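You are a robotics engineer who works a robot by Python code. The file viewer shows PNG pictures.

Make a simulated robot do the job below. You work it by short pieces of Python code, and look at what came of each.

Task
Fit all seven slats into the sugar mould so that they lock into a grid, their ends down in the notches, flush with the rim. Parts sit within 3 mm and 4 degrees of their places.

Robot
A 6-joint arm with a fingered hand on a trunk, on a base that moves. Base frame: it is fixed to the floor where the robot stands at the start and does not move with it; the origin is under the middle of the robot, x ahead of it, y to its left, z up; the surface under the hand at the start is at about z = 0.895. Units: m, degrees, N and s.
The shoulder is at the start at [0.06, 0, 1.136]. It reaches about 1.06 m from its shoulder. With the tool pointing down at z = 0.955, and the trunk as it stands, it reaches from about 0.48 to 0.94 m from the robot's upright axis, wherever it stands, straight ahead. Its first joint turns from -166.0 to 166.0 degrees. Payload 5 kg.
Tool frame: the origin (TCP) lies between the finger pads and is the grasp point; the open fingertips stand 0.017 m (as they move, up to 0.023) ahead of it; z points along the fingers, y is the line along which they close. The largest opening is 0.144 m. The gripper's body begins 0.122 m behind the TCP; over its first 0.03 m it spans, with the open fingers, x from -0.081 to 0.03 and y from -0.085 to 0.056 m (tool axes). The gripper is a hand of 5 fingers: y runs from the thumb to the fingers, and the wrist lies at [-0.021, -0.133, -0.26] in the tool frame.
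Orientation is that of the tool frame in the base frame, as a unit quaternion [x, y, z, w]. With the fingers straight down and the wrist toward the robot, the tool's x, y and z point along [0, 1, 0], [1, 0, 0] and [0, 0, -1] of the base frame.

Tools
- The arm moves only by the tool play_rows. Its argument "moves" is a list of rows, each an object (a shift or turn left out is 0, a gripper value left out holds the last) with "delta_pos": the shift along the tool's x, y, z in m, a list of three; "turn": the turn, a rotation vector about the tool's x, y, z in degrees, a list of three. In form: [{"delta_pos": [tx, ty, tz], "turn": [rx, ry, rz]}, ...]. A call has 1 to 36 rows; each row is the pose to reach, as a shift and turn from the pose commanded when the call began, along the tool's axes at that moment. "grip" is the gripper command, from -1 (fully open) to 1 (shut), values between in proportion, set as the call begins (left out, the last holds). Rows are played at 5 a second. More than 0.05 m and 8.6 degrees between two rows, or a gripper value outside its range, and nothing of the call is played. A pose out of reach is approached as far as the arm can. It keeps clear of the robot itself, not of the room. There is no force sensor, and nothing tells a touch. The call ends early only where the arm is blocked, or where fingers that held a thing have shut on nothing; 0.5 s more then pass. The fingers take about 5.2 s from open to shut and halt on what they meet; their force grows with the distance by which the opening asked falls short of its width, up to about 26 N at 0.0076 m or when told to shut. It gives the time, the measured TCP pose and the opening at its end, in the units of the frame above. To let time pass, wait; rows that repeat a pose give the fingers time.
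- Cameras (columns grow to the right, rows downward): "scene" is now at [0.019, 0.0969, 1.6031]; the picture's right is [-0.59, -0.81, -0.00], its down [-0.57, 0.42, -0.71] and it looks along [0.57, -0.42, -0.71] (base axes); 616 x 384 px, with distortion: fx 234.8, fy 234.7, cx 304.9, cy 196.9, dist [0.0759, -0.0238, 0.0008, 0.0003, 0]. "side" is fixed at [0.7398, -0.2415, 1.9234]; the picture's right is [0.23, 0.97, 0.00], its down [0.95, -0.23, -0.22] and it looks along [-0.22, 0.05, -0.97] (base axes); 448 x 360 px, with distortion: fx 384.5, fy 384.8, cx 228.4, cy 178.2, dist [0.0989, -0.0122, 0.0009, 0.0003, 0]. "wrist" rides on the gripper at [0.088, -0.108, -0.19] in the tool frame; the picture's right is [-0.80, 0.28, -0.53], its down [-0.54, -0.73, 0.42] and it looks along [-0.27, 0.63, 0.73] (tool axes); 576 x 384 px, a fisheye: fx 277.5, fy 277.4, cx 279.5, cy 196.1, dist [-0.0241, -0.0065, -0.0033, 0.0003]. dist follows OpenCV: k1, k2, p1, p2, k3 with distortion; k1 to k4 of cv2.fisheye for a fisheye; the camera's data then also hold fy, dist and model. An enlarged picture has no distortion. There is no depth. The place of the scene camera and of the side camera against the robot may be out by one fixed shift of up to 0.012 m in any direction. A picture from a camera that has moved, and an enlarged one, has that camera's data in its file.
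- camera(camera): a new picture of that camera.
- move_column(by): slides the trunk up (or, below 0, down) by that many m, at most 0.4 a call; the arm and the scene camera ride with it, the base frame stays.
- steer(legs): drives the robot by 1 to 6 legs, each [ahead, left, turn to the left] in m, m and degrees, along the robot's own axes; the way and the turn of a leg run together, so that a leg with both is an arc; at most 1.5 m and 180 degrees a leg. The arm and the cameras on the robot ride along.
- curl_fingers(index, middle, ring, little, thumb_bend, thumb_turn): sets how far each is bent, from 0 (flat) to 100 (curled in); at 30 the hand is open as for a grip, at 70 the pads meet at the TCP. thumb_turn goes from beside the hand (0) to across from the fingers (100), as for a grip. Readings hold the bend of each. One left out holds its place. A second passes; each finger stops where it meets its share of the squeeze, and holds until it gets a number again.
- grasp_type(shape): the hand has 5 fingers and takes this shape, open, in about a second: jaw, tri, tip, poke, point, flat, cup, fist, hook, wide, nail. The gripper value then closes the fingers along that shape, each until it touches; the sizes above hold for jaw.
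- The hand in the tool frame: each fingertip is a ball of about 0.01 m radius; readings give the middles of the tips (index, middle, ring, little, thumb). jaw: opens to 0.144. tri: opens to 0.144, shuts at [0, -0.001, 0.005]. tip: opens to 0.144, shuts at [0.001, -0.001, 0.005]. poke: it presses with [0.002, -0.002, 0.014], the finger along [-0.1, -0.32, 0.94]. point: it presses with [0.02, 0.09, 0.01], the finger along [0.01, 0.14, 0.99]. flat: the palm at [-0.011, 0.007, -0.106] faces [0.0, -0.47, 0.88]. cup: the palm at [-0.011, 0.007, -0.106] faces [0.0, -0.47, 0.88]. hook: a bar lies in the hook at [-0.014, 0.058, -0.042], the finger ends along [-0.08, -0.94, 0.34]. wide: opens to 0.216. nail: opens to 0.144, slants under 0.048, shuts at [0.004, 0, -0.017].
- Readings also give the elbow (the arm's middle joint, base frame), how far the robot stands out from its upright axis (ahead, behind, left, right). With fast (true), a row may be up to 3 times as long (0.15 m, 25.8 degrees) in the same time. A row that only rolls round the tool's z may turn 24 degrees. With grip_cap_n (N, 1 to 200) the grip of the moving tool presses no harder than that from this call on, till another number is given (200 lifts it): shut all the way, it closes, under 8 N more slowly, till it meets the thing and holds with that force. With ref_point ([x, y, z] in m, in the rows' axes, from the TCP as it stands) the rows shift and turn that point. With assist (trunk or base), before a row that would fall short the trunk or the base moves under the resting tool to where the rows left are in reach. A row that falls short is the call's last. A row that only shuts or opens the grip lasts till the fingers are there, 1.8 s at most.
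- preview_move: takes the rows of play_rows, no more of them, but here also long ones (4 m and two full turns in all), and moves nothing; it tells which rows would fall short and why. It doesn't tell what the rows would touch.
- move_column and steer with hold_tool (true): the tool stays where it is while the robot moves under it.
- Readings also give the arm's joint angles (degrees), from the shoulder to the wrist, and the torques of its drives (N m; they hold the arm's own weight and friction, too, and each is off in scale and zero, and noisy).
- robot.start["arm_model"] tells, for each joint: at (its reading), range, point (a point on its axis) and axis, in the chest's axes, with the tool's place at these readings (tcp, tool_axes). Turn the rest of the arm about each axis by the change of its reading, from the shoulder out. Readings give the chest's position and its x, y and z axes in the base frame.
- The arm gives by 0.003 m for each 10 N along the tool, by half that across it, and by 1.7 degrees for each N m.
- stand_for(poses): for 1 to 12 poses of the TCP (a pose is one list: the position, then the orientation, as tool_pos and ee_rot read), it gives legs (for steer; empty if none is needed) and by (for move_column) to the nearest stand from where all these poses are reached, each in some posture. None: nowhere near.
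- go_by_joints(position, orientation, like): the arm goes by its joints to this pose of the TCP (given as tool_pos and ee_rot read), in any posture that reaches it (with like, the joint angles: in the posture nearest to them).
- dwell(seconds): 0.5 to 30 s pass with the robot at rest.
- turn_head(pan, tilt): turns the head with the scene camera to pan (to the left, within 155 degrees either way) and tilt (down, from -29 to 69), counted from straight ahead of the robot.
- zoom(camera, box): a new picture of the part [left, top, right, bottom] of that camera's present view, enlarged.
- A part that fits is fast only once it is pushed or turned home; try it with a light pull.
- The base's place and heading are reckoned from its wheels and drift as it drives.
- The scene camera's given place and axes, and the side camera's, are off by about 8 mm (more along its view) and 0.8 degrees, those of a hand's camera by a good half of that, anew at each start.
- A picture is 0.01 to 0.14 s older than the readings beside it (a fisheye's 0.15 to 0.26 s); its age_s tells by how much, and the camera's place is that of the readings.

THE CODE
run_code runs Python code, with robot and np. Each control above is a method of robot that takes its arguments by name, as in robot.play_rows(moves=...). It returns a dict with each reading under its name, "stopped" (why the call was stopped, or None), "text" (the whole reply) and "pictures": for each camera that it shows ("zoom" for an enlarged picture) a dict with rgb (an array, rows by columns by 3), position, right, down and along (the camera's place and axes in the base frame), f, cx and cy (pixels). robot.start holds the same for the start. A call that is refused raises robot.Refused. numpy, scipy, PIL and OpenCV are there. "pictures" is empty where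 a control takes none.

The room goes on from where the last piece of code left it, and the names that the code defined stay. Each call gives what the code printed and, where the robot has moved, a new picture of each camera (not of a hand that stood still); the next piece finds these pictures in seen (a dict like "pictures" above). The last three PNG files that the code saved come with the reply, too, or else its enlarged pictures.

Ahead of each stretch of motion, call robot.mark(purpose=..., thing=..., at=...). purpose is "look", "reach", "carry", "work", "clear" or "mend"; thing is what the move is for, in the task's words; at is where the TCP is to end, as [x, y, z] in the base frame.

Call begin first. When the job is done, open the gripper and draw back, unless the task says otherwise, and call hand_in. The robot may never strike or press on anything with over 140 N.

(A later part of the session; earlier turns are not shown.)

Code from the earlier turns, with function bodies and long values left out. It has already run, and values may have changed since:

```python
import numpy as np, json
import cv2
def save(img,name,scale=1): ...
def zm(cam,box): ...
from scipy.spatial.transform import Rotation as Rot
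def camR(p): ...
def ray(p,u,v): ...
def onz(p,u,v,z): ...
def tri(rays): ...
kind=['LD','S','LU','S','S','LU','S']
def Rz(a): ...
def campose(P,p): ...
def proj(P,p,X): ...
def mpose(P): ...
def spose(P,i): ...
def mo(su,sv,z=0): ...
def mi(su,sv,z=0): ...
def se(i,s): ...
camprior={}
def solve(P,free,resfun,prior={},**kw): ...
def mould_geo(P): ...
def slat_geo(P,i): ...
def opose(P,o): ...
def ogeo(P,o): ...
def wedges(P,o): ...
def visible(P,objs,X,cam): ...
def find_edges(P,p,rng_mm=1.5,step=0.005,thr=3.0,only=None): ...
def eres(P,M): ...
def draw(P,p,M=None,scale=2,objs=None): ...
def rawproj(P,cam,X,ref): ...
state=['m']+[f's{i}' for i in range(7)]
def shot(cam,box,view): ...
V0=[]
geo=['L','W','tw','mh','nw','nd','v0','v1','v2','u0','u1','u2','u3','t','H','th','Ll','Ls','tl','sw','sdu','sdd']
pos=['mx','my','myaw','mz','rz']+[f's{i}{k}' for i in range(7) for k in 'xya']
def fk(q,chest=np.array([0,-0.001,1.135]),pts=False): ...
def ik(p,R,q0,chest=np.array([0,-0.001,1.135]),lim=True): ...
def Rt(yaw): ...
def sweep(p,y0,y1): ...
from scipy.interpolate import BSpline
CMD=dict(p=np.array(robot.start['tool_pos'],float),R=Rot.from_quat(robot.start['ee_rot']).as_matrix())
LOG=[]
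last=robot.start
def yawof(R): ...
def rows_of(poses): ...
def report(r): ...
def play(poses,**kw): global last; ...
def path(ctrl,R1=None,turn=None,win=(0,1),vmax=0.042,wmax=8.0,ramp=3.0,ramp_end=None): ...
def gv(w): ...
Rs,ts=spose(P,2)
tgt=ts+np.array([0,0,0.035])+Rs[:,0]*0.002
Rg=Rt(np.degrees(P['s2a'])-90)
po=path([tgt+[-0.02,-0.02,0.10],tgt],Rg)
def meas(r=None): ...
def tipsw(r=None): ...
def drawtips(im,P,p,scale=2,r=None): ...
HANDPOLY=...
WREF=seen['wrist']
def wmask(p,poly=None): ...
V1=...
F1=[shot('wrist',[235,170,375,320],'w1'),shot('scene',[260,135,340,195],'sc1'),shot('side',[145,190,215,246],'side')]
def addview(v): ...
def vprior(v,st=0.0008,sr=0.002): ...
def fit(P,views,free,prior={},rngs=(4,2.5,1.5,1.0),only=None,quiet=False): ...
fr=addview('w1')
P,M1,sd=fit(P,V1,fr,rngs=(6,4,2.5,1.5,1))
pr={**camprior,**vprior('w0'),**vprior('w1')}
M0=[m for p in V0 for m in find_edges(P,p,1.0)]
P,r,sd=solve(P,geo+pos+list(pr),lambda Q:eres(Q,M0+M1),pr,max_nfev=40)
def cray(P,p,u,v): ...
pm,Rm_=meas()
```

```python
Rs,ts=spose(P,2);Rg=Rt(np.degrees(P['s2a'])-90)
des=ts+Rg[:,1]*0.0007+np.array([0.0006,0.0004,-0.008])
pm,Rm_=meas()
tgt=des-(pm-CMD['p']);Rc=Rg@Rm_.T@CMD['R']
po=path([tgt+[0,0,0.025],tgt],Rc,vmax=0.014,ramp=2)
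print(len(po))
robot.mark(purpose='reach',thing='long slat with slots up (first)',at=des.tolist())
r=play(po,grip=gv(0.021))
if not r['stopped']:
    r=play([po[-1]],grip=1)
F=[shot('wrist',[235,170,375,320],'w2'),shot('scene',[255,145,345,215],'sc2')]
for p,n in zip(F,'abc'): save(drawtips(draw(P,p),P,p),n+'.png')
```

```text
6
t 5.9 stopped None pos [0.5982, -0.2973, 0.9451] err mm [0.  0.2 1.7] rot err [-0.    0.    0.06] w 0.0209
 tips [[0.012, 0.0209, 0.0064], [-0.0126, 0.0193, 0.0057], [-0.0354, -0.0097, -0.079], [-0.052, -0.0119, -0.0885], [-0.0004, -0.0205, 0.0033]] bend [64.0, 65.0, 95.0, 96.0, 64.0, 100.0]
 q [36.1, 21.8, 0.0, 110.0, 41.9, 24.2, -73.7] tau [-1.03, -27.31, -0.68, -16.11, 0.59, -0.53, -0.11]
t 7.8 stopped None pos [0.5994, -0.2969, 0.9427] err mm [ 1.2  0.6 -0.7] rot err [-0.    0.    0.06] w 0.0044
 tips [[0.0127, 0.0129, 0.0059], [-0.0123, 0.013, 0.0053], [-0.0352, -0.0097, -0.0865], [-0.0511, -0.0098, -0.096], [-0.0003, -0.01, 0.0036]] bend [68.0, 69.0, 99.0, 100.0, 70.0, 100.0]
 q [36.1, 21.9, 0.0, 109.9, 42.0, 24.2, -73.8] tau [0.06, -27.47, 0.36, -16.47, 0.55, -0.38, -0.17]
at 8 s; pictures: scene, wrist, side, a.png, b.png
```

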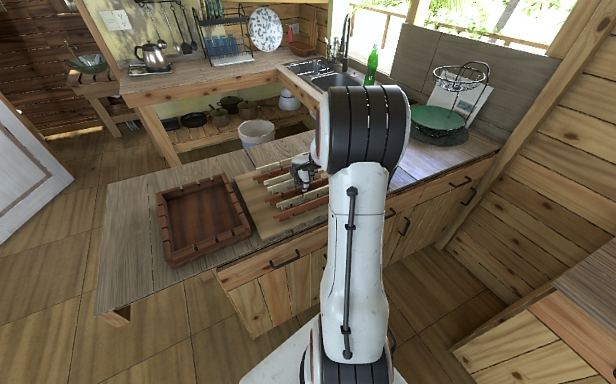

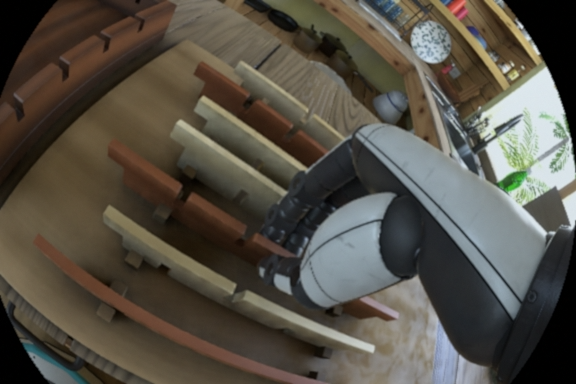

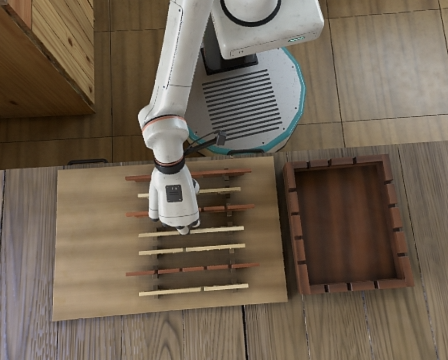

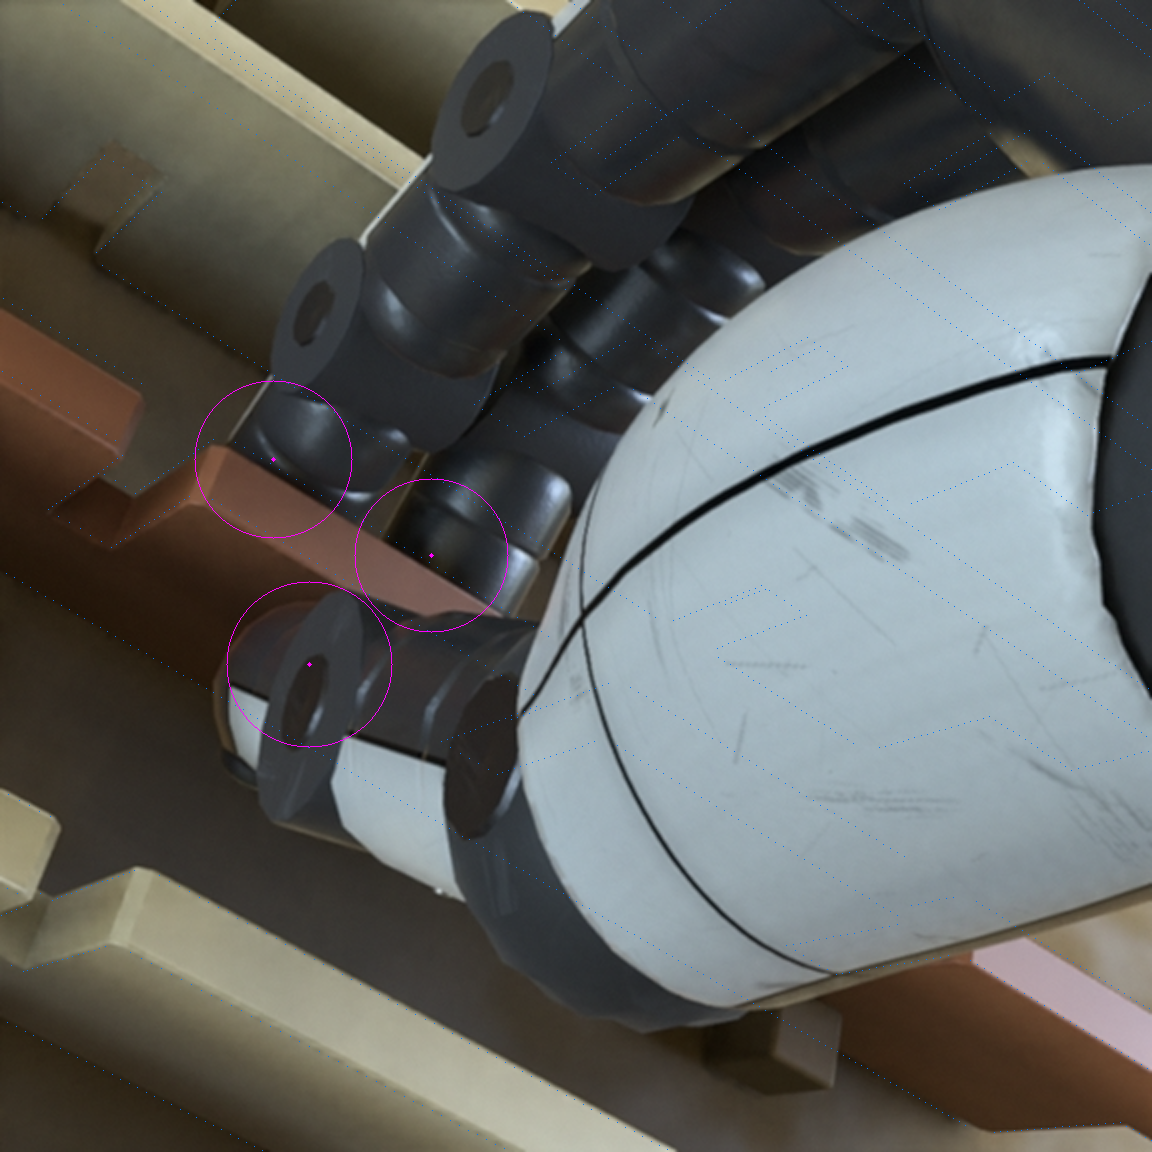

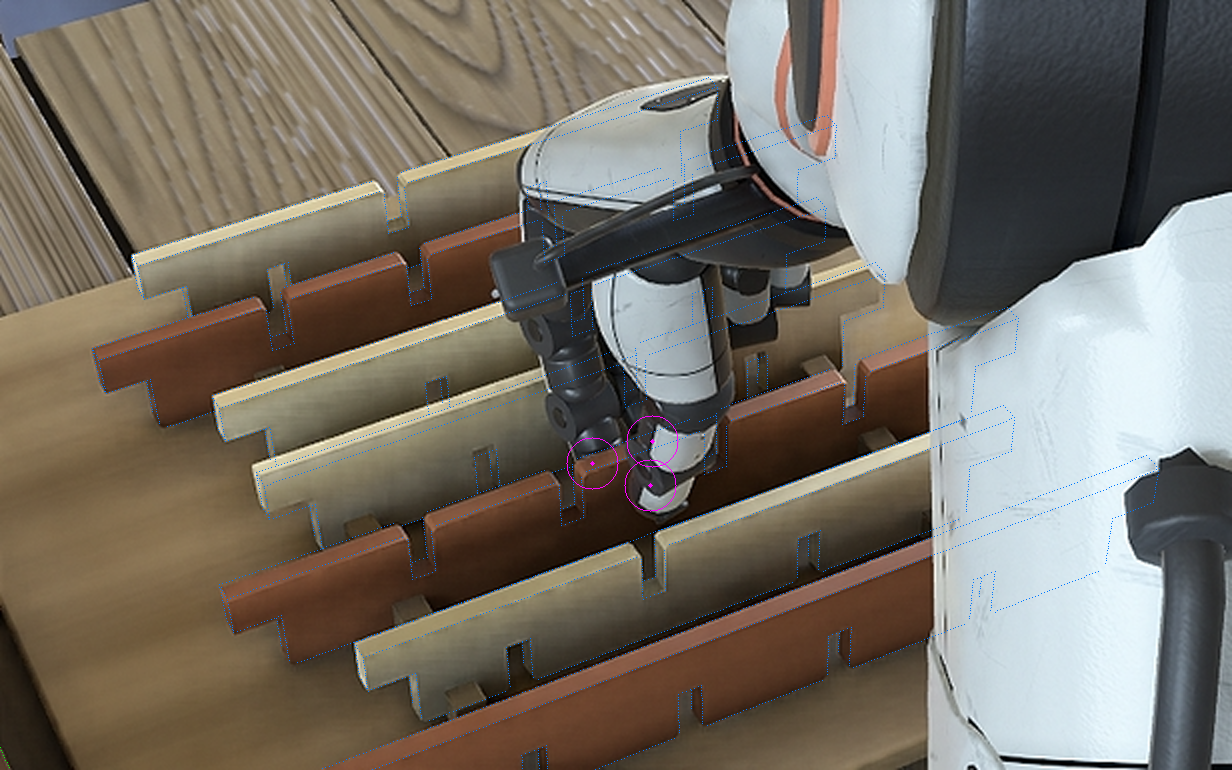

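```python
def capsules(r=None):
    r=r or last;p,R=meas(r);T=lambda *x:R@np.array(x)+p
    (_,_),js=fk(np.array(r['joint angles']),np.array(r['chest position']),True)
    ft=np.array(r['fingertips']);C_=[]
    for k in(0,1):
        m=ft[k]+[0.006,0.014,-0.06];C_+=[(T(*ft[k]),T(*m),0.017),(T(*m),T(ft[k][0],0.02,-0.12),0.02)]
    m=ft[4]+[0,-0.02,-0.05];C_+=[(T(*ft[4]),T(*m),0.018),(T(*m+[0,0,-0.02]),T(0,-0.05,-0.13),0.032)]
    C_+=[(T(0,0.01,-0.13),T(-0.06,0.01,-0.12),0.04),(T(-0.045,0.0,-0.09),T(-0.045,0.02,-0.08),0.035),(T(-0.02,0,-0.13),T(-0.02,-0.06,-0.17),0.058),(T(-0.02,-0.06,-0.17),T(-0.021,-0.133,-0.26),0.055),(T(0.088,-0.108,-0.195),T(-0.02,-0.09,-0.21),0.028)]
    C_+=[(js[5],js[4],0.065),(js[4],js[3],0.075),(js[3],js[1],0.08)]
    return C_
def rmask(P,p):
    m=np.zeros(p['rgb'].shape[:2],np.uint8);R,c=campose(P,p)
    for a,b,rad in capsules():
        X=a+(b-a)*np.linspace(0,1,25)[:,None];dep=(X-c)@R[2];k=dep>0.08
        for uv,d in zip(proj(P,p,X[k]),dep[k]):
            if np.abs(uv).max()<2e4: cv2.circle(m,(int(uv[0]),int(uv[1])),int(rad*p['f']/d),1,-1)
    p['mask']=m;return p
SZ=dict(scene=(616,384,103,64),side=(448,360,75,60),wrist=(576,384,110,110))
def shots(cam,pts,view,size=None):
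    ref=robot.camera(camera=cam)['pictures'][cam];Wd,Hh,w,h=SZ[cam]
    if size: w,h=size
    out=[];done=[]
    for X in pts:
        u,v=rawproj(P,cam,X,ref)[0]
        if not(5<u<Wd-5 and 5<v<Hh-5): continue
        if any(abs(u-a)<w*0.3 and abs(v-b)<h*0.3 for a,b in done): continue
        ww,hh=w,h
        if cam=='wrist':
            rr=np.hypot(u-ref['cx'],v-ref['cy'])
            if rr>285 or cv2.pointPolygonTest(HANDPOLY.astype(np.float32),(float(u),float(v)),True)>25: continue
            if rr>210: ww=hh=80
        l=np.clip(u-ww/2,0,Wd-ww);t=np.clip(v-hh/2,0,Hh-hh);done.append((l+ww/2,t+hh/2))
        try: p=shot(cam,[l,t,l+ww,t+hh],view)
        except robot.Refused as e: print('zoom refused',e);continue
        out.append(wmask(p) if cam=='wrist' else rmask(P,p))
    return out
def setfree(o,R,t):
    a=np.arctan2(R[1,0],R[0,0]);rv=Rot.from_matrix(Rz(a).T@R).as_rotvec()
    P.update({o+'x':t[0],o+'y':t[1],o+'z':t[2],o+'a':a,o+'r':rv[0],o+'p':rv[1]})
fk6=lambda o:[o+k for k in 'xyzarp']
def slatpts(o,n=5):
    R,t=opose(P,o);h=(P['Ls'] if kind[int(o[1])]=='S' else P['Ll'])/2-0.025
    return [R@np.array([x,0,-0.02])+t for x in (h,-h,0.45*h,-0.45*h)]
def truetool(view,r=None):
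    """tool pose as the wrist camera sees it against the fitted things"""
    p=dict(VIEWS[view]);p['view']=view;R1,c1=campose(P,p);p['view']=None;R2,c2=campose(P,p)
    pm,Rm_=meas(r);Dr=R1.T@R2
    return c1+Dr@(pm-c2),Dr@Rm_
VIEWS={}
def inhand(o,view):
    p,R=truetool(view);Rs,ts=opose(P,o);return R.T@Rs,R.T@(ts-p)
def showin(Rh,th):
    s=np.sign(Rh[0,0]);N=np.diag([s,-s,-1.]);print('in hand mm',np.round(th*1000,1),'deg',np.round(np.degrees(Rot.from_matrix(Rh@N.T).as_rotvec()),2))
state[state.index('s2')]='f2';setfree('f2',*spose(P,2))
fr=addview('w2')
V2=shots('wrist',slatpts('f2')+slatpts('s0')+slatpts('s5')[:1]+[mo(0.3,-1)(P)],'w2')+shots('side',slatpts('f2')[:2],'side')
VIEWS['w2']=V2[0]
P,M2,sd=fit(P,V2,fr+fk6('f2'),vprior('w2',0.003,0.01),rngs=(3,2,1))
print([round(P[k],4) for k in fr]);print([(k,round(P[k],4),round(sd[k],5)) for k in fk6('f2')])
print(truetool('w2')[0],CMD['p'])
Rh,th=inhand('f2','w2');showin(Rh,th)
CAL=[('w2',[m for m in M2 if m['o']!='f2' and m['p']['cam']=='wrist'],dict(CMD),last)]
def place_pose(kind_,k):
    Rm,tm=mpose(P)
    if kind_=='v': return Rm,Rm@np.array([0,P[f'v{k}'],0])+tm
    return Rm@Rz(np.pi/2),Rm@np.array([P[f'u{k}'],0,0])+tm
Rp,tp=place_pose('v',0)
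Rg=Rt(np.degrees(P['myaw'])+90)
tgt=tp+[0,0,0.054]-Rg@th
p0=CMD['p']
po=path([p0+[0,0,0.04],p0+[0,0,0.11],tgt+[0,0,0.055],tgt],Rg,win=(0.16,0.93),vmax=0.036,ramp=4)
print(len(po),robot.preview_move(moves=rows_of(po))['text'])
for p_,R_ in po: print(p_,round(yawof(R_),1))
```

```text
fit n 941 med px 0.27
[np.float64(0.0001), np.float64(0.0003), np.float64(-0.0003), np.float64(-0.0002), np.float64(-0.0009), np.float64(-0.0026)]
[('f2x', np.float64(0.5968), np.float64(7e-05)), ('f2y', np.float64(-0.2968), np.float64(7e-05)), ('f2z', np.float64(0.9524), np.float64(0.00014)), ('f2a', np.float64(1.4012), np.float64(0.00042)), ('f2r', np.float64(-0.0235), np.float64(0.00339)), ('f2p', np.float64(0.0052), np.float64(0.0011))]
[ 0.5991 -0.297   0.9429] [ 0.5982 -0.2975  0.9434]
in hand mm [-0.1 -2.3 -9.5] deg [-1.54 -0.57 -0.31]
20 every row is in reach
fingertips at the last pose, as now bent (base frame): [[0.697, 0.021, 0.997], [0.721, 0.018, 0.999], [0.74, -0.008, 1.091], [0.756, -0.011, 1.1], [0.706, -0.003, 1.0]]
[ 0.5982 -0.2975  0.9479] -10.0
[ 0.5982 -0.2975  0.9613] -10.0
[ 0.5982 -0.2975  0.9835] -10.0
[ 0.5982 -0.2975  1.0147] -9.9
[ 0.6048 -0.2791  1.0389] -5.7
[ 0.6127 -0.2569  1.0461] 1.6
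[ 0.6203 -0.2354  1.0501] 9.1
[ 0.6281 -0.2138  1.0527] 16.6
[ 0.6359 -0.192   1.0545] 24.1
[ 0.6436 -0.1702  1.0556] 31.6
[ 0.6514 -0.1484  1.0562] 39.1
[ 0.6592 -0.1266  1.0564] 46.6
[ 0.667  -0.1048  1.0559] 54.1
[ 0.6748 -0.083   1.0544] 61.7
[ 0.6825 -0.0613  1.0517] 69.2
[ 0.6905 -0.0391  1.0467] 76.6
[ 0.6994 -0.0141  1.0361] 81.1
[0.7048 0.0011 1.0211] 81.4
[0.7063 0.0051 1.0086] 81.4
[0.7064 0.0054 1.0041] 81.4
at 8 s; pictures: scene, wrist, side, 058_zoom.png, 060_zoom.png, 061_zoom.png
```

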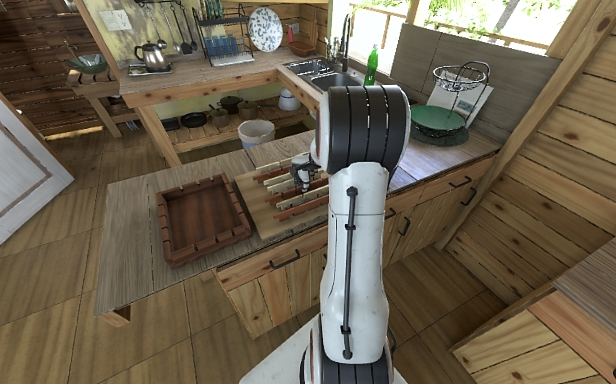

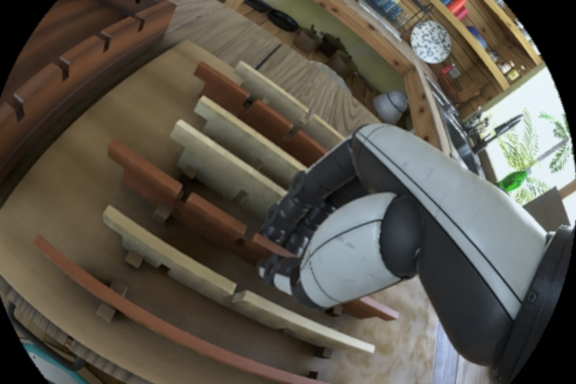

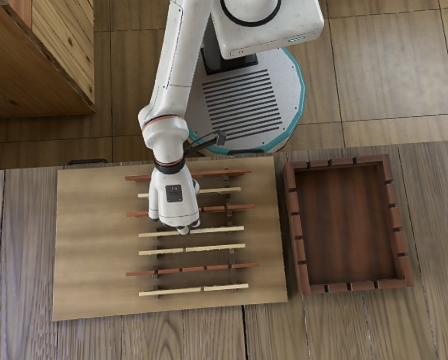

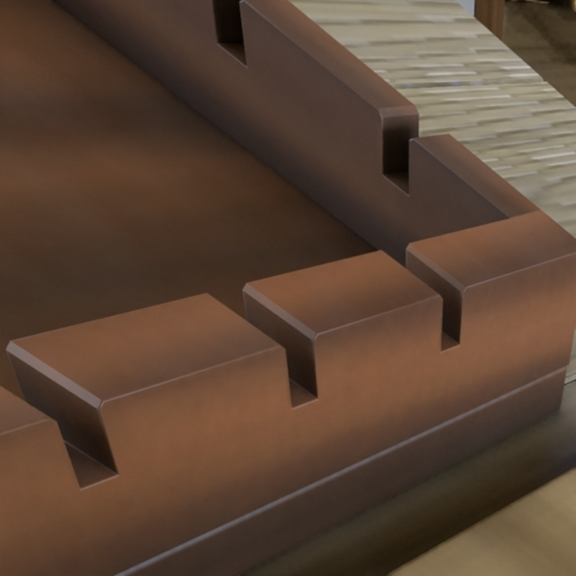

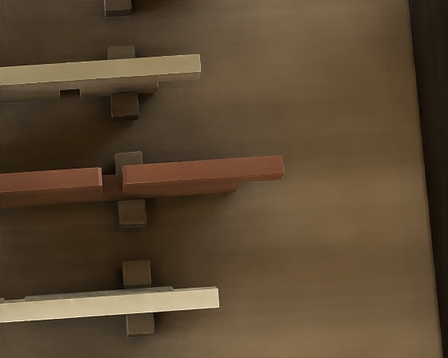

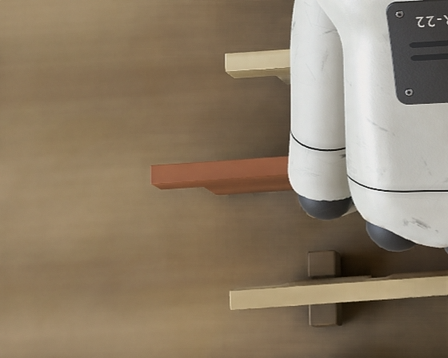

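```python
tgt=tp+[0,0,0.058]-Rg@th
po=path([p0+[0,0,0.04],p0+[0,0,0.11],tgt+[0,0,0.05],tgt],Rg,win=(0.16,0.93),vmax=0.036,ramp=4)
robot.mark(purpose='carry',thing='long slat with slots up (first)',at=(tp-Rg@th).tolist())
r=play(po)
NV=[2]
def survey(o,Rh,th,rngs=(5,3,2,1),mould=False,show=True):
    global P,VV,MM
    NV[0]+=1;w,s=f'w{NV[0]}',f'sc{NV[0]}'
    pm,Rm_=meas()
    if Rh is not None: setfree(o,Rm_@Rh,Rm_@th+pm)
    fr=addview(w)+addview(s)
    sp=slatpts(o);cs=[mo(a,b)(P)*0.8+0.2*mpose(P)[1] for a in(-1,1) for b in(-1,1)]
    Vw=shots('wrist',sp+cs,w);Vs=shots('scene',sp[:2]+cs,s);Vd=shots('side',sp[:2]+cs,'side')
    VIEWS[w]=Vw[0];VV=Vw+Vs+Vd
    pr={**vprior(w,0.003,0.006),**vprior(s,0.001,0.002)}
    P,_,_=fit(P,Vw+Vs,fr,pr,rngs=rngs,only=[x for x in state if x!=o],quiet=True)
    ex=['mx','my','myaw'] if mould else []
    pr.update({k:(P[k],0.01 if k[-1] in 'xyz' else 0.1) for k in fk6(o)})
    P,_,_=fit(P,VV,fk6(o),pr,rngs=rngs,only=[o],quiet=True)
    P,MM,sd=fit(P,VV,fr+fk6(o)+ex,pr,rngs=(1.5,1))
    print('view',np.round([P[k]*1000 for k in fr],1))
    for c in('wrist','scene','side'):
        for oo in (o,'m'):
            d=[m['d'] for m in MM if m['p']['cam']==c and m['o']==oo]
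            if d: d=np.concatenate(d);print(f'  {c}/{oo}: n={len(d)} med={np.median(np.abs(d)):.2f}',end='')
    print('\n sd',np.round([sd[k]*1000 for k in fk6(o)],2))
    if mould: print('mould',[round(P[k],4) for k in ex])
    CAL.append((w,[m for m in MM if m['o'][0] in 'ms' and m['p']['cam']=='wrist'],dict(CMD),last))
    if show:
        for vs,n in((Vw,'a'),(Vs,'b'),(Vd,'c')):
            ims=[draw(P,p,scale=1.5) for p in vs[:2]];h=min(i.shape[0] for i in ims);save(np.hstack([i[:h] for i in ims]),n+'.png')
    return w
def offs(o,Rp,tp):
    R,t=opose(P,o);print(o,'off mm (along, across, up)',np.round(Rp.T@(t-tp)*1000,2),'deg (roll,pitch,yaw)',np.round(np.degrees(Rot.from_matrix(Rp.T@R).as_rotvec()),2))
w=survey('f2',Rh,th)
Rh,th=inhand('f2',w);showin(Rh,th);offs('f2',Rp,tp)
```

```text
t 9.8 stopped stopped in row 8: the held thing left the tool; the commanded pose is now the measured one pos [0.6249, -0.2206, 1.053] err mm [ -81.5 -226.    44.9] rot err [ -0.62  -0.2  -67.19] w 0.0003
 tips [[0.0118, 0.0076, 0.0059], [-0.0135, 0.007, 0.005], [-0.0356, -0.0109, -0.0818], [-0.0527, -0.0111, -0.0916], [0.0012, -0.0065, 0.004]] bend [70.0, 71.0, 97.0, 98.0, 70.0, 100.0]
 q [31.5, 15.7, 0.0, 101.1, 25.8, 49.4, -83.3] tau [0.8, -25.34, 0.16, -17.6, 1.22, -0.08, -0.14]
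time_s: 9.8
tool_pos: [0.6249, -0.2206, 1.053]
ee_rot: [0.614, 0.789, -0.005, 0.002]
grip_width: 0.0003
shape: tri
bend: [70.0, 71.0, 97.0, 98.0, 70.0, 100.0]
fingertips: [[0.0118, 0.0076, 0.0059], [-0.0135, 0.007, 0.005], [-0.0356, -0.0109, -0.0818], [-0.0527, -0.0111, -0.0916], [0.0012, -0.0065, 0.004]]
joint angles: [31.5, 15.7, 0.0, 101.1, 25.8, 49.4, -83.3]
joint torques: [0.8, -25.34, 0.16, -17.6, 1.22, -0.08, -0.14]
elbow: [0.1724, -0.0683, 1.4679]
joints allow a turn about the tool's z of: [20.0, -80.0]
trunk travel left (down, up): [-0.545, 0.045]
robot x, y, heading: [-0.0012, -0.0009, 0.1]
stands out: [0.696, 0.319, 0.319, 0.333]
chest position: [0.0016, -0.0008, 1.1349]
chest axes: [[1.0, -0.0001, -0.001], [0.0001, 1.0, 0.0001], [0.001, -0.0001, 1.0]]
head pan, tilt: [-36.0, 45.0]
stopped in row 8: the held thing left the tool; the commanded pose is now the measured one
fit n 2520 med px 0.26
view [ 3.3  2.3  0.3 -1.  -7.8  0.9  0.4 -0.  -0.   0.   0.3  0.1]
  wrist/f2: n=25 med=1.11  wrist/m: n=161 med=0.88  scene/f2: n=53 med=0.32  scene/m: n=985 med=0.30  side/f2: n=22 med=1.48  side/m: n=550 med=0.26
 sd [0.25 0.18 0.37 1.33 8.76 2.71]
in hand mm [ 4.4 -0.9 -7. ] deg [-2.59 -2.87 -0.25]
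f2 off mm (along, across, up) [ -47.26 -234.34  102.  ] deg (roll,pitch,yaw) [ -5.36  -0.06 112.89]
at 10 s; pictures: scene, wrist, side, a.png, b.png, c.png
```

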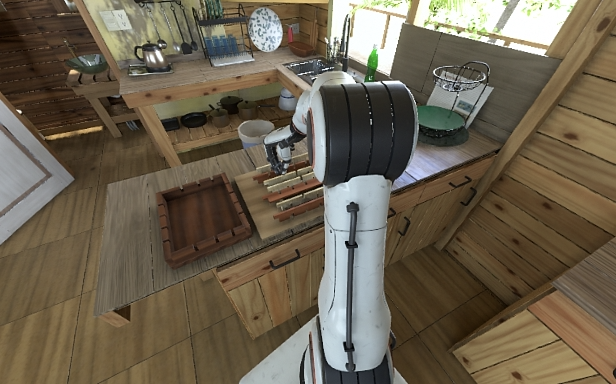

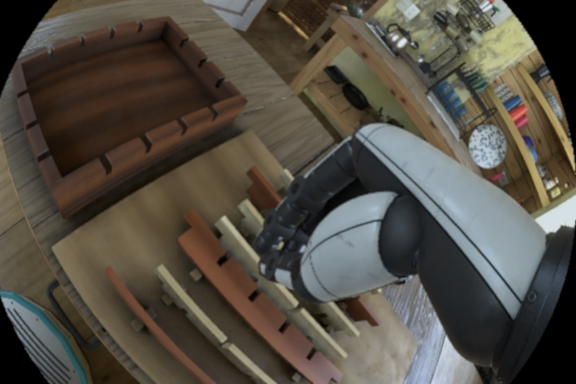

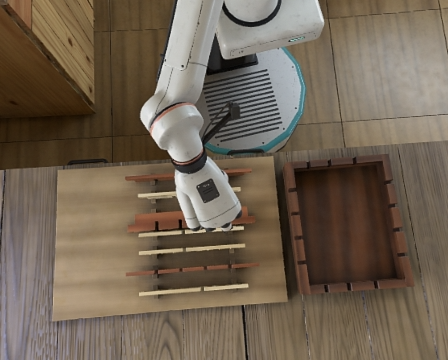

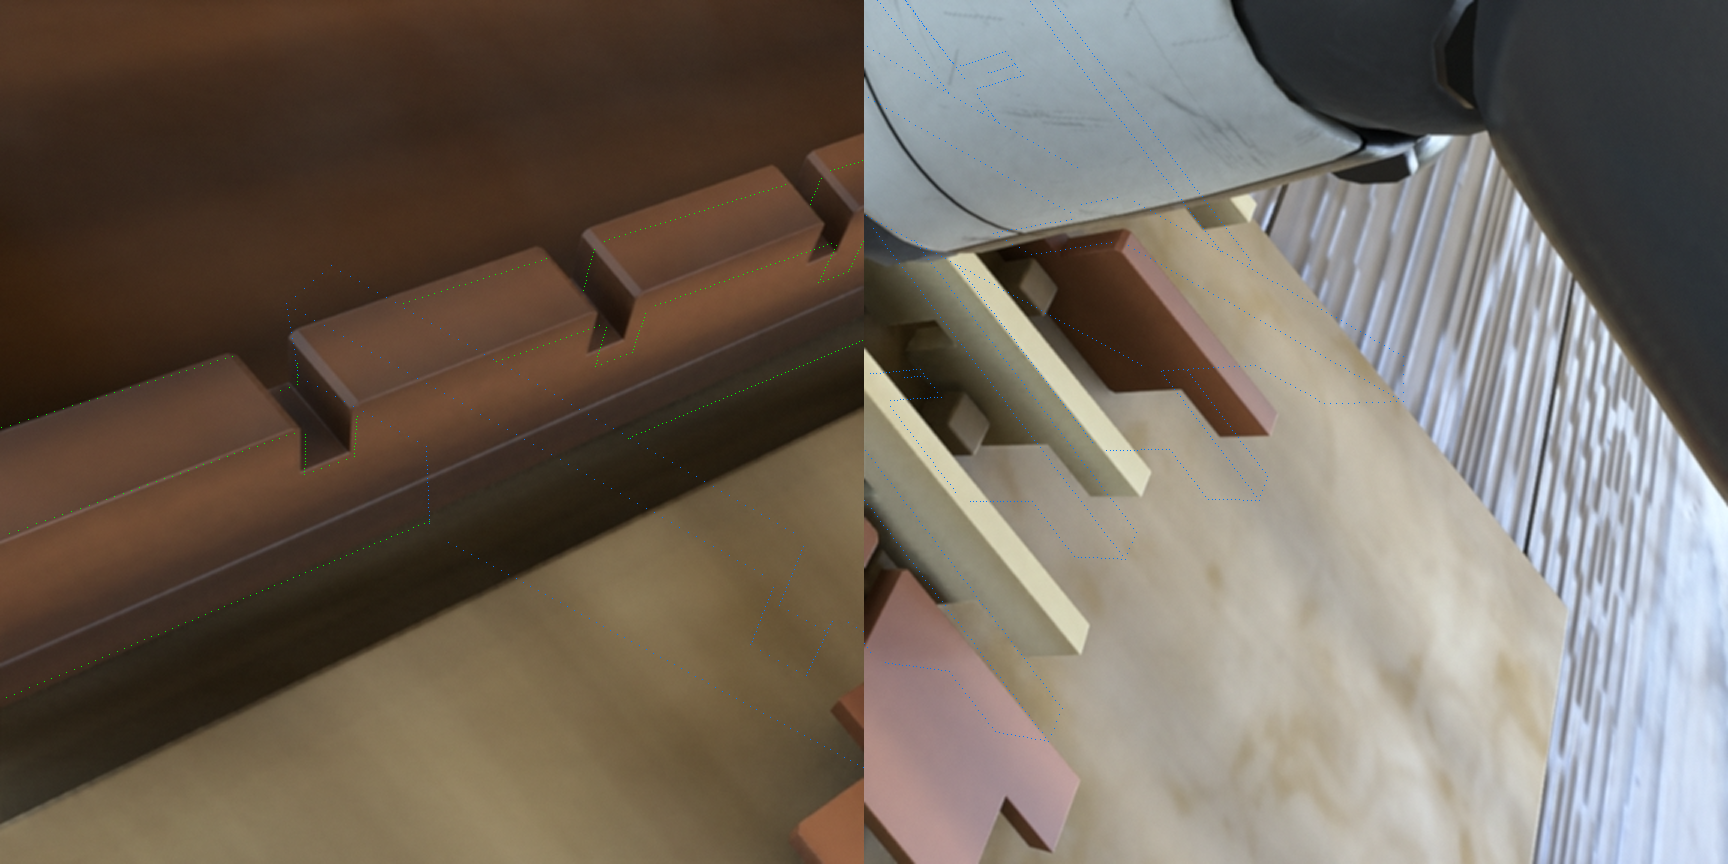

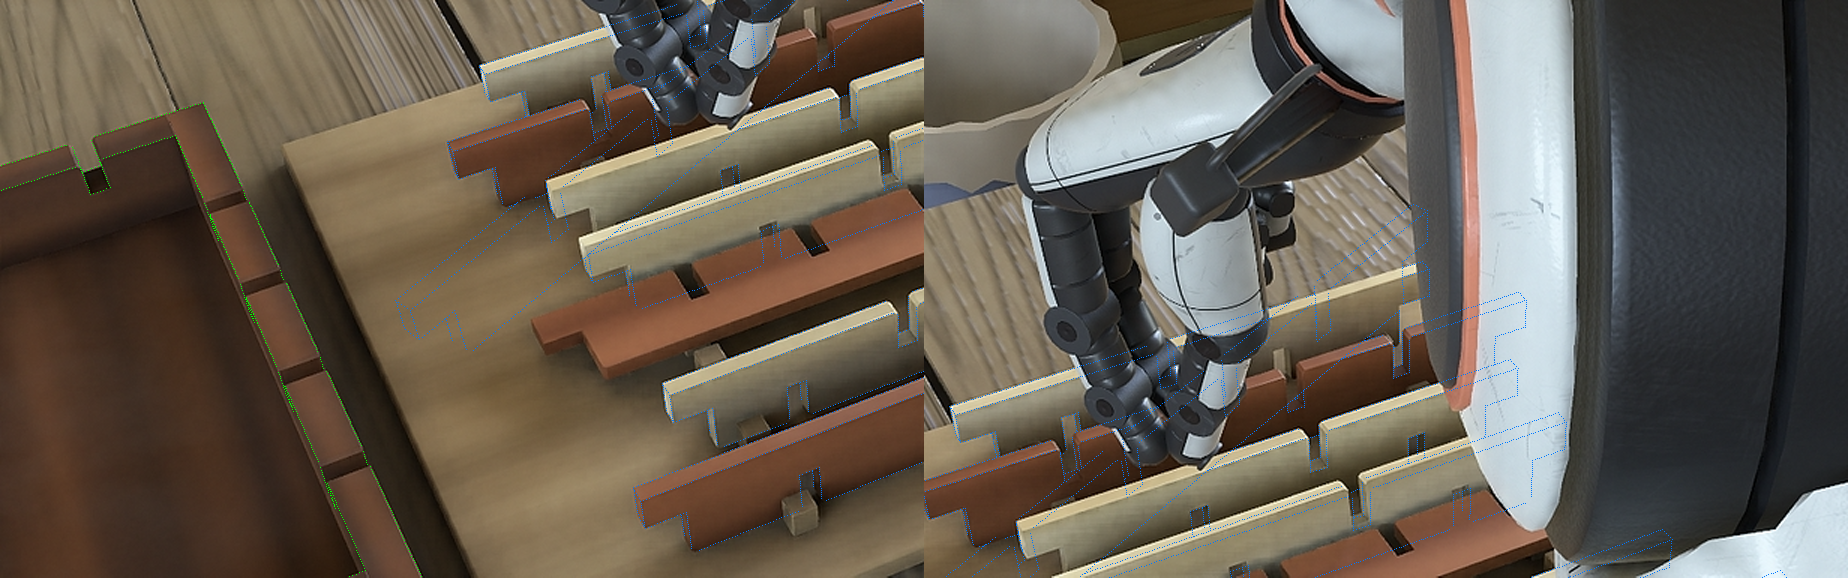

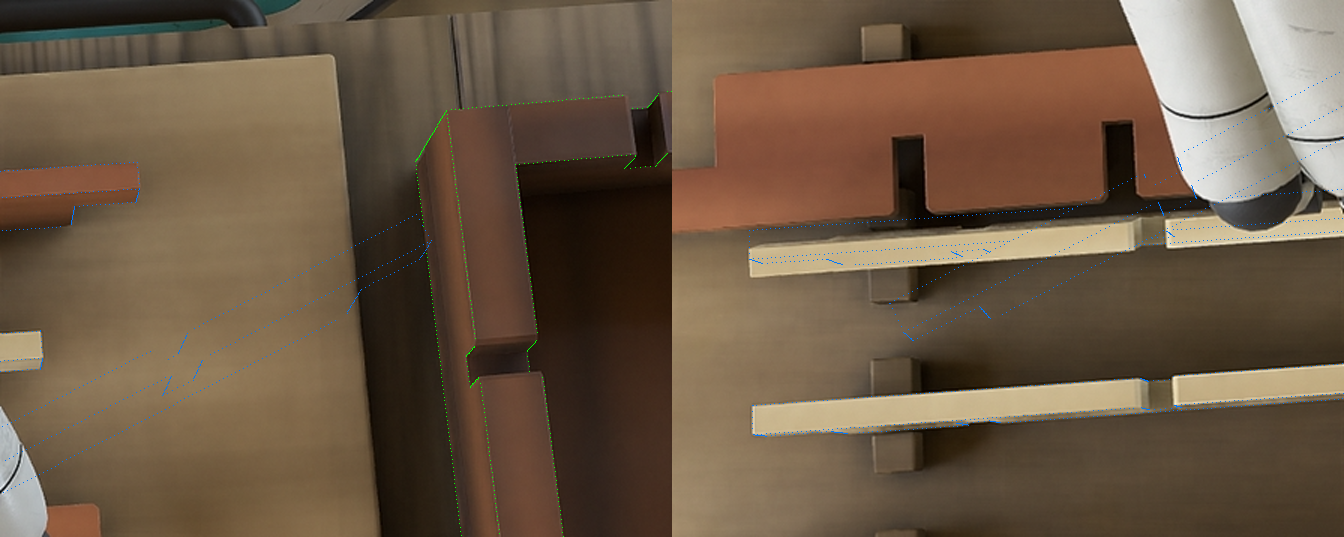

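```python
CAL.pop()
CMD['p'],CMD['R']=meas()
rr=robot.camera(camera='wrist');print(rr['text'])
for p in V2: p['objs']=[o if o!='f2' else 'f2g' for o in p['objs']]
P.update(f2gx=0.5968,f2gy=-0.2968,f2gz=0.9524,f2ga=1.4012,f2gr=-0.0235,f2gp=0.0052)
def bright(im,g=0.6): return (255*(np.asarray(im)/255.)**g).astype(np.uint8)
save(bright(np.hstack([draw(P,V2[0],scale=1.5),draw(P,V2[2],scale=1.5)])),'a.png')
G1=shot('wrist',[150,190,280,320],'w4');G2=shot('wrist',[255,280,360,384],'w4')
save(bright(np.hstack([G1['rgb'],G2['rgb']])),'b.png',1.5)
G3=shot('side',[120,185,195,245],'side');G4=shot('side',[195,185,270,245],'side')
save(bright(np.hstack([G3['rgb'],G4['rgb']])),'c.png',2)
```

```text
taken
at 10 s; pictures: a.png, b.png, c.png
```

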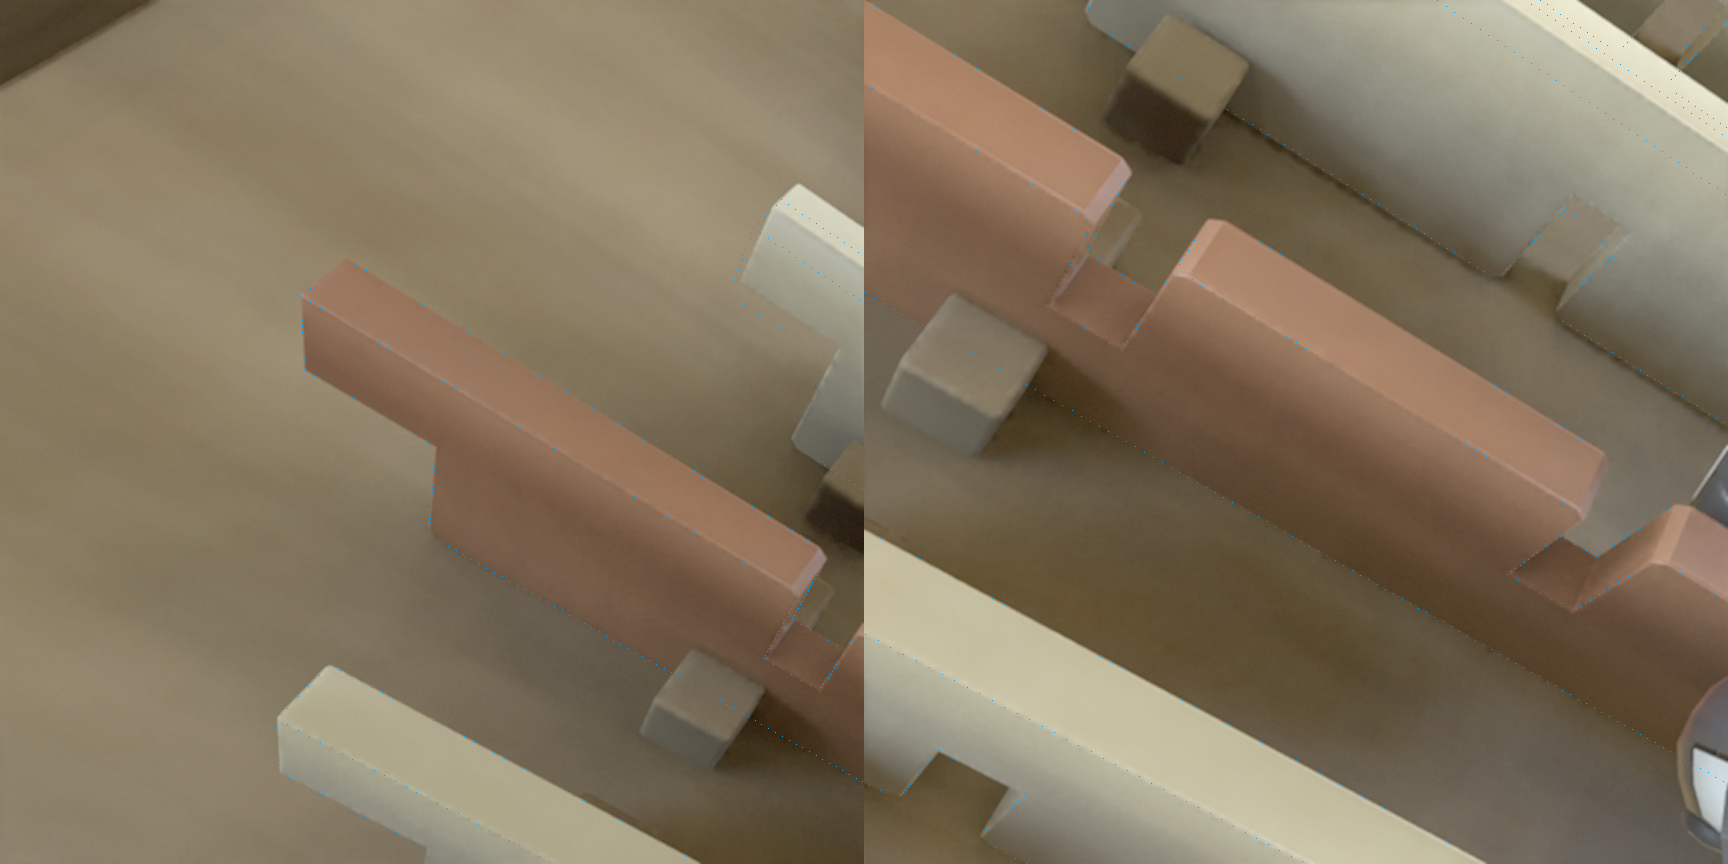

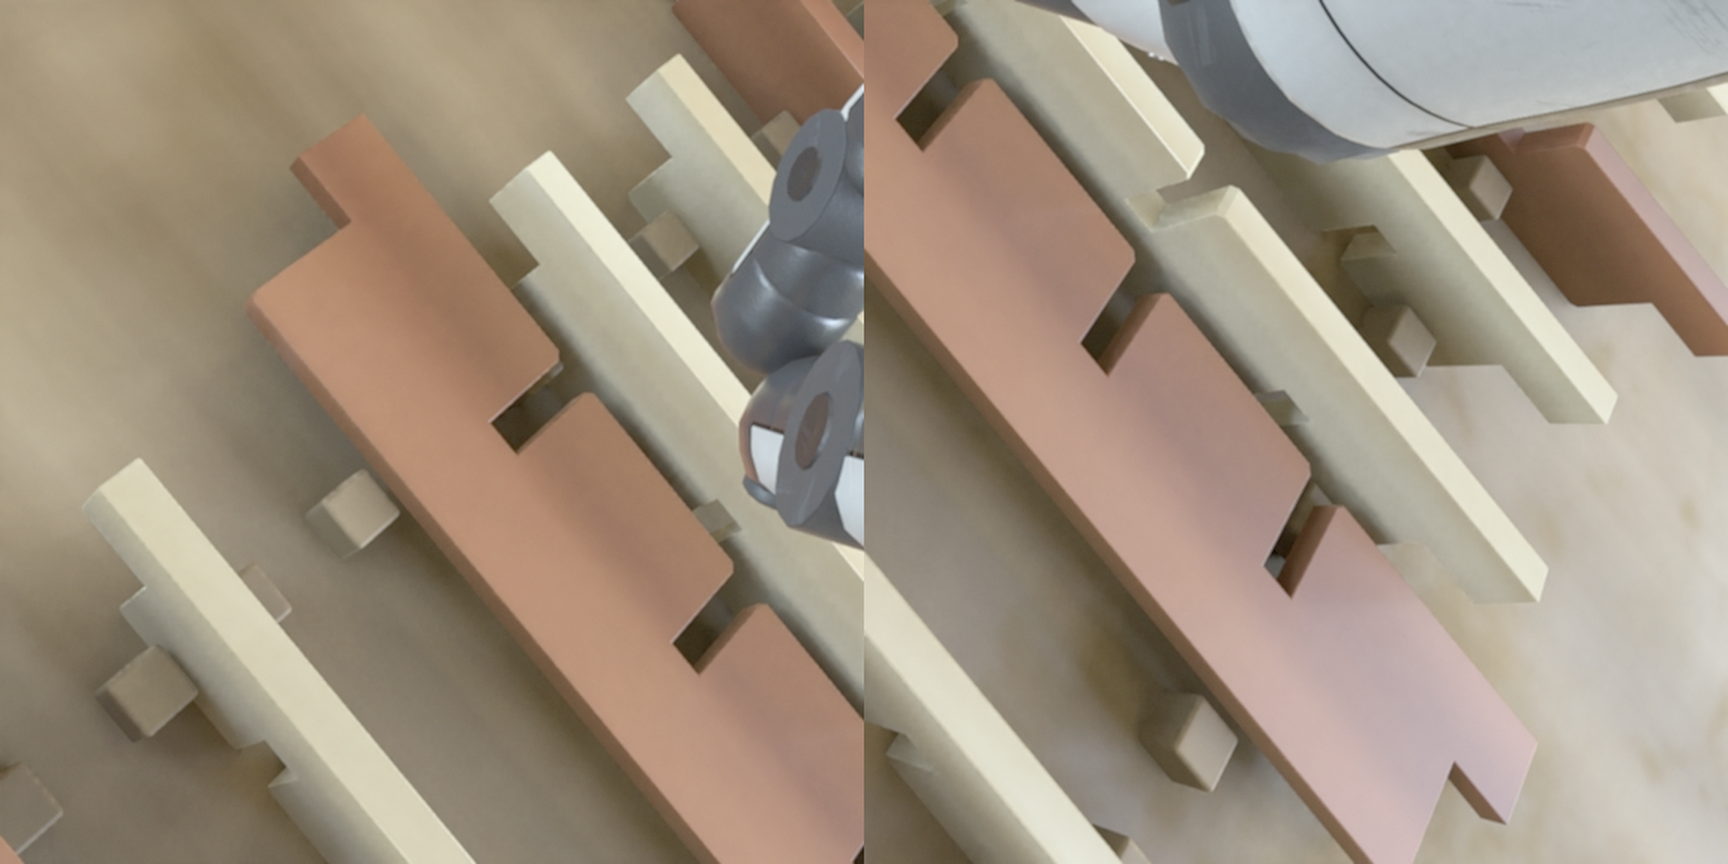

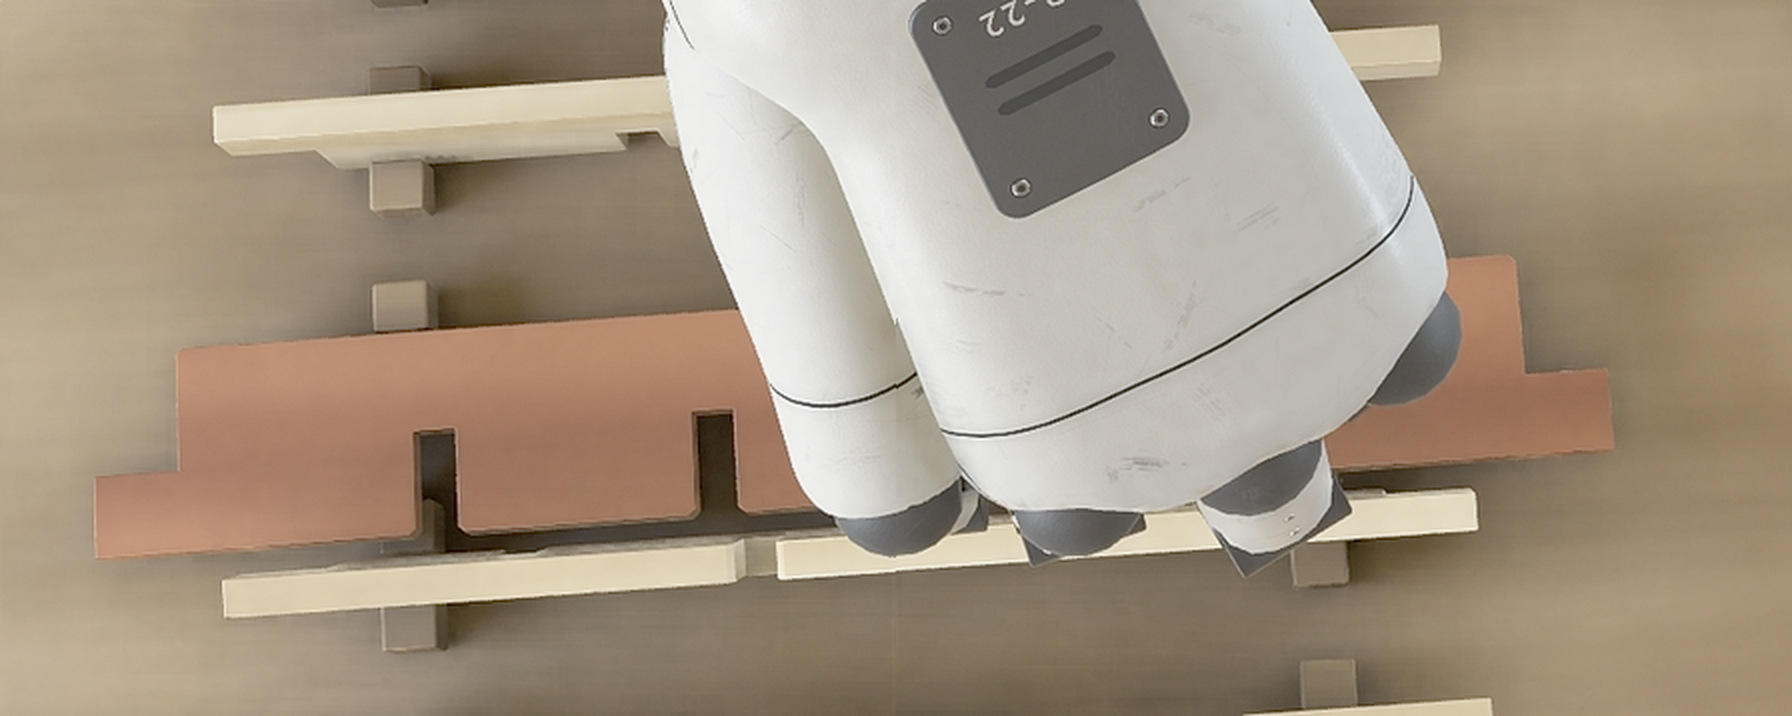

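```python
state[state.index('s3')]='f3';Rs,ts=spose(P,3);setfree('f3',Rs@Rot.from_rotvec([0.08,0,0]).as_matrix(),ts-Rs[:,1]*0.004)
Rs,ts=spose(P,2);setfree('f2',Rs@Rot.from_rotvec([np.pi/2,0,0]).as_matrix(),ts-Rs[:,1]*0.039+[0,0,-0.028]+Rs[:,0]*0.002)
fr=addview('w4')+addview('sc4')
Vd=shots('side',slatpts('f2'),'side');Vs=shots('scene',slatpts('f2')+[mo(0,-1)(P)],'sc4')
P,M,sd=fit(P,Vd+Vs,fk6('f2')+fk6('f3')+addview('sc4'),vprior('sc4',0.001,0.002),rngs=(4,3,2,1))
Vw=shots('wrist',slatpts('f2')+[mo(a,b)(P)*0.8+0.2*mpose(P)[1] for a in(-1,1) for b in(-1,1)]+slatpts('s0')[:1],'w4');VIEWS['w4']=Vw[0]
print(Vw[0]['position'],VIEWS['w3']['position'],Vw[0]['age_s'])
P,M,sd=fit(P,Vw,addview('w4'),vprior('w4',0.003,0.01),rngs=(8,5,3,2,1))
P,M,sd=fit(P,Vw+Vd+Vs,fk6('f2')+fk6('f3')+fr,{**vprior('sc4',0.001,0.002),**vprior('w4',0.003,0.01)},rngs=(2,1))
print(np.round([P[k]*1000 for k in fr],1))
offs('f2',*spose(P,2));offs('f3',*spose(P,3))
# peg corners from the wrist picture at the grasp (V2[2]), in the frame of the slat's rack place
def onplane(P,p,u,v,z):
    o,d=cray(P,p,u,v);return o+d*(z-o[2])/d[2]
zb=P['rz']-P['H'];print('board z',zb)
for uv in((975,456),(881,402)):print('bottom',Rs.T@(onplane(P,V2[2],(uv[0]-864)/1.5,uv[1]/1.5,zb)-ts)*1000)
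for h in(0.010,0.012,0.014):
    print(h,[np.round((Rs.T@(onplane(P,V2[2],(uv[0]-864)/1.5,uv[1]/1.5,zb+h)-ts))[:2]*1000,1) for uv in((998,418),(898,362),(954,293),(1049,348),(1224,117),(1141,66),(1170,15),(1250,66))])
save(bright(np.hstack([draw(P,p,scale=1.5) for p in Vw[:2]])),'a.png');save(bright(np.hstack([draw(P,p,scale=2) for p in Vd[:2]])),'b.png')
Z=shot('scene',[255,135,315,175],'sc4');save(bright(drawtips(draw(P,Z,objs=['m']),P,Z)),'c.png')
```

```text
fit n 1736 med px 0.18
[ 0.499  -0.1599  1.2434] [ 0.499  -0.1599  1.2434] 0.193
fit n 1484 med px 0.31
fit n 3212 med px 0.21
[  0.5   2.3  -0.7  21.8 -15.5 -27.3   0.   -0.2  -0.7   0.3  -0.2  -0.1]
f2 off mm (along, across, up) [  0.09 -40.01 -25.57] deg (roll,pitch,yaw) [89.74  0.18  0.04]
f3 off mm (along, across, up) [ 0.1  -4.91  0.21] deg (roll,pitch,yaw) [ 4.67  0.07 -0.01]
board z 0.9078165984018726
bottom [ 92.2304  15.2659 -43.6763]
bottom [104.0213  15.0905 -43.6763]
0.01 [array([92.3, 14.2]), array([104.3,  14.3]), array([104.1,   3.8]), array([92.1,  3.8]), array([ 91., -36.]), array([102.8, -35.8]), array([103.8, -44.9]), array([ 92. , -44.9])]
0.012 [array([92.2, 15.1]), array([104.1,  15.1]), array([103.9,   4.8]), array([92.1,  4.8]), array([ 90.9, -34.7]), array([102.7, -34.5]), array([103.6, -43.5]), array([ 91.9, -43.5])]
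0.014 [array([92.1, 16. ]), array([104.,  16.]), array([103.7,   5.8]), array([92. ,  5.8]), array([ 90.9, -33.3]), array([102.5, -33.1]), array([103.4, -42.1]), array([ 91.9, -42.1])]
at 10 s; pictures: a.png, b.png, c.png
```

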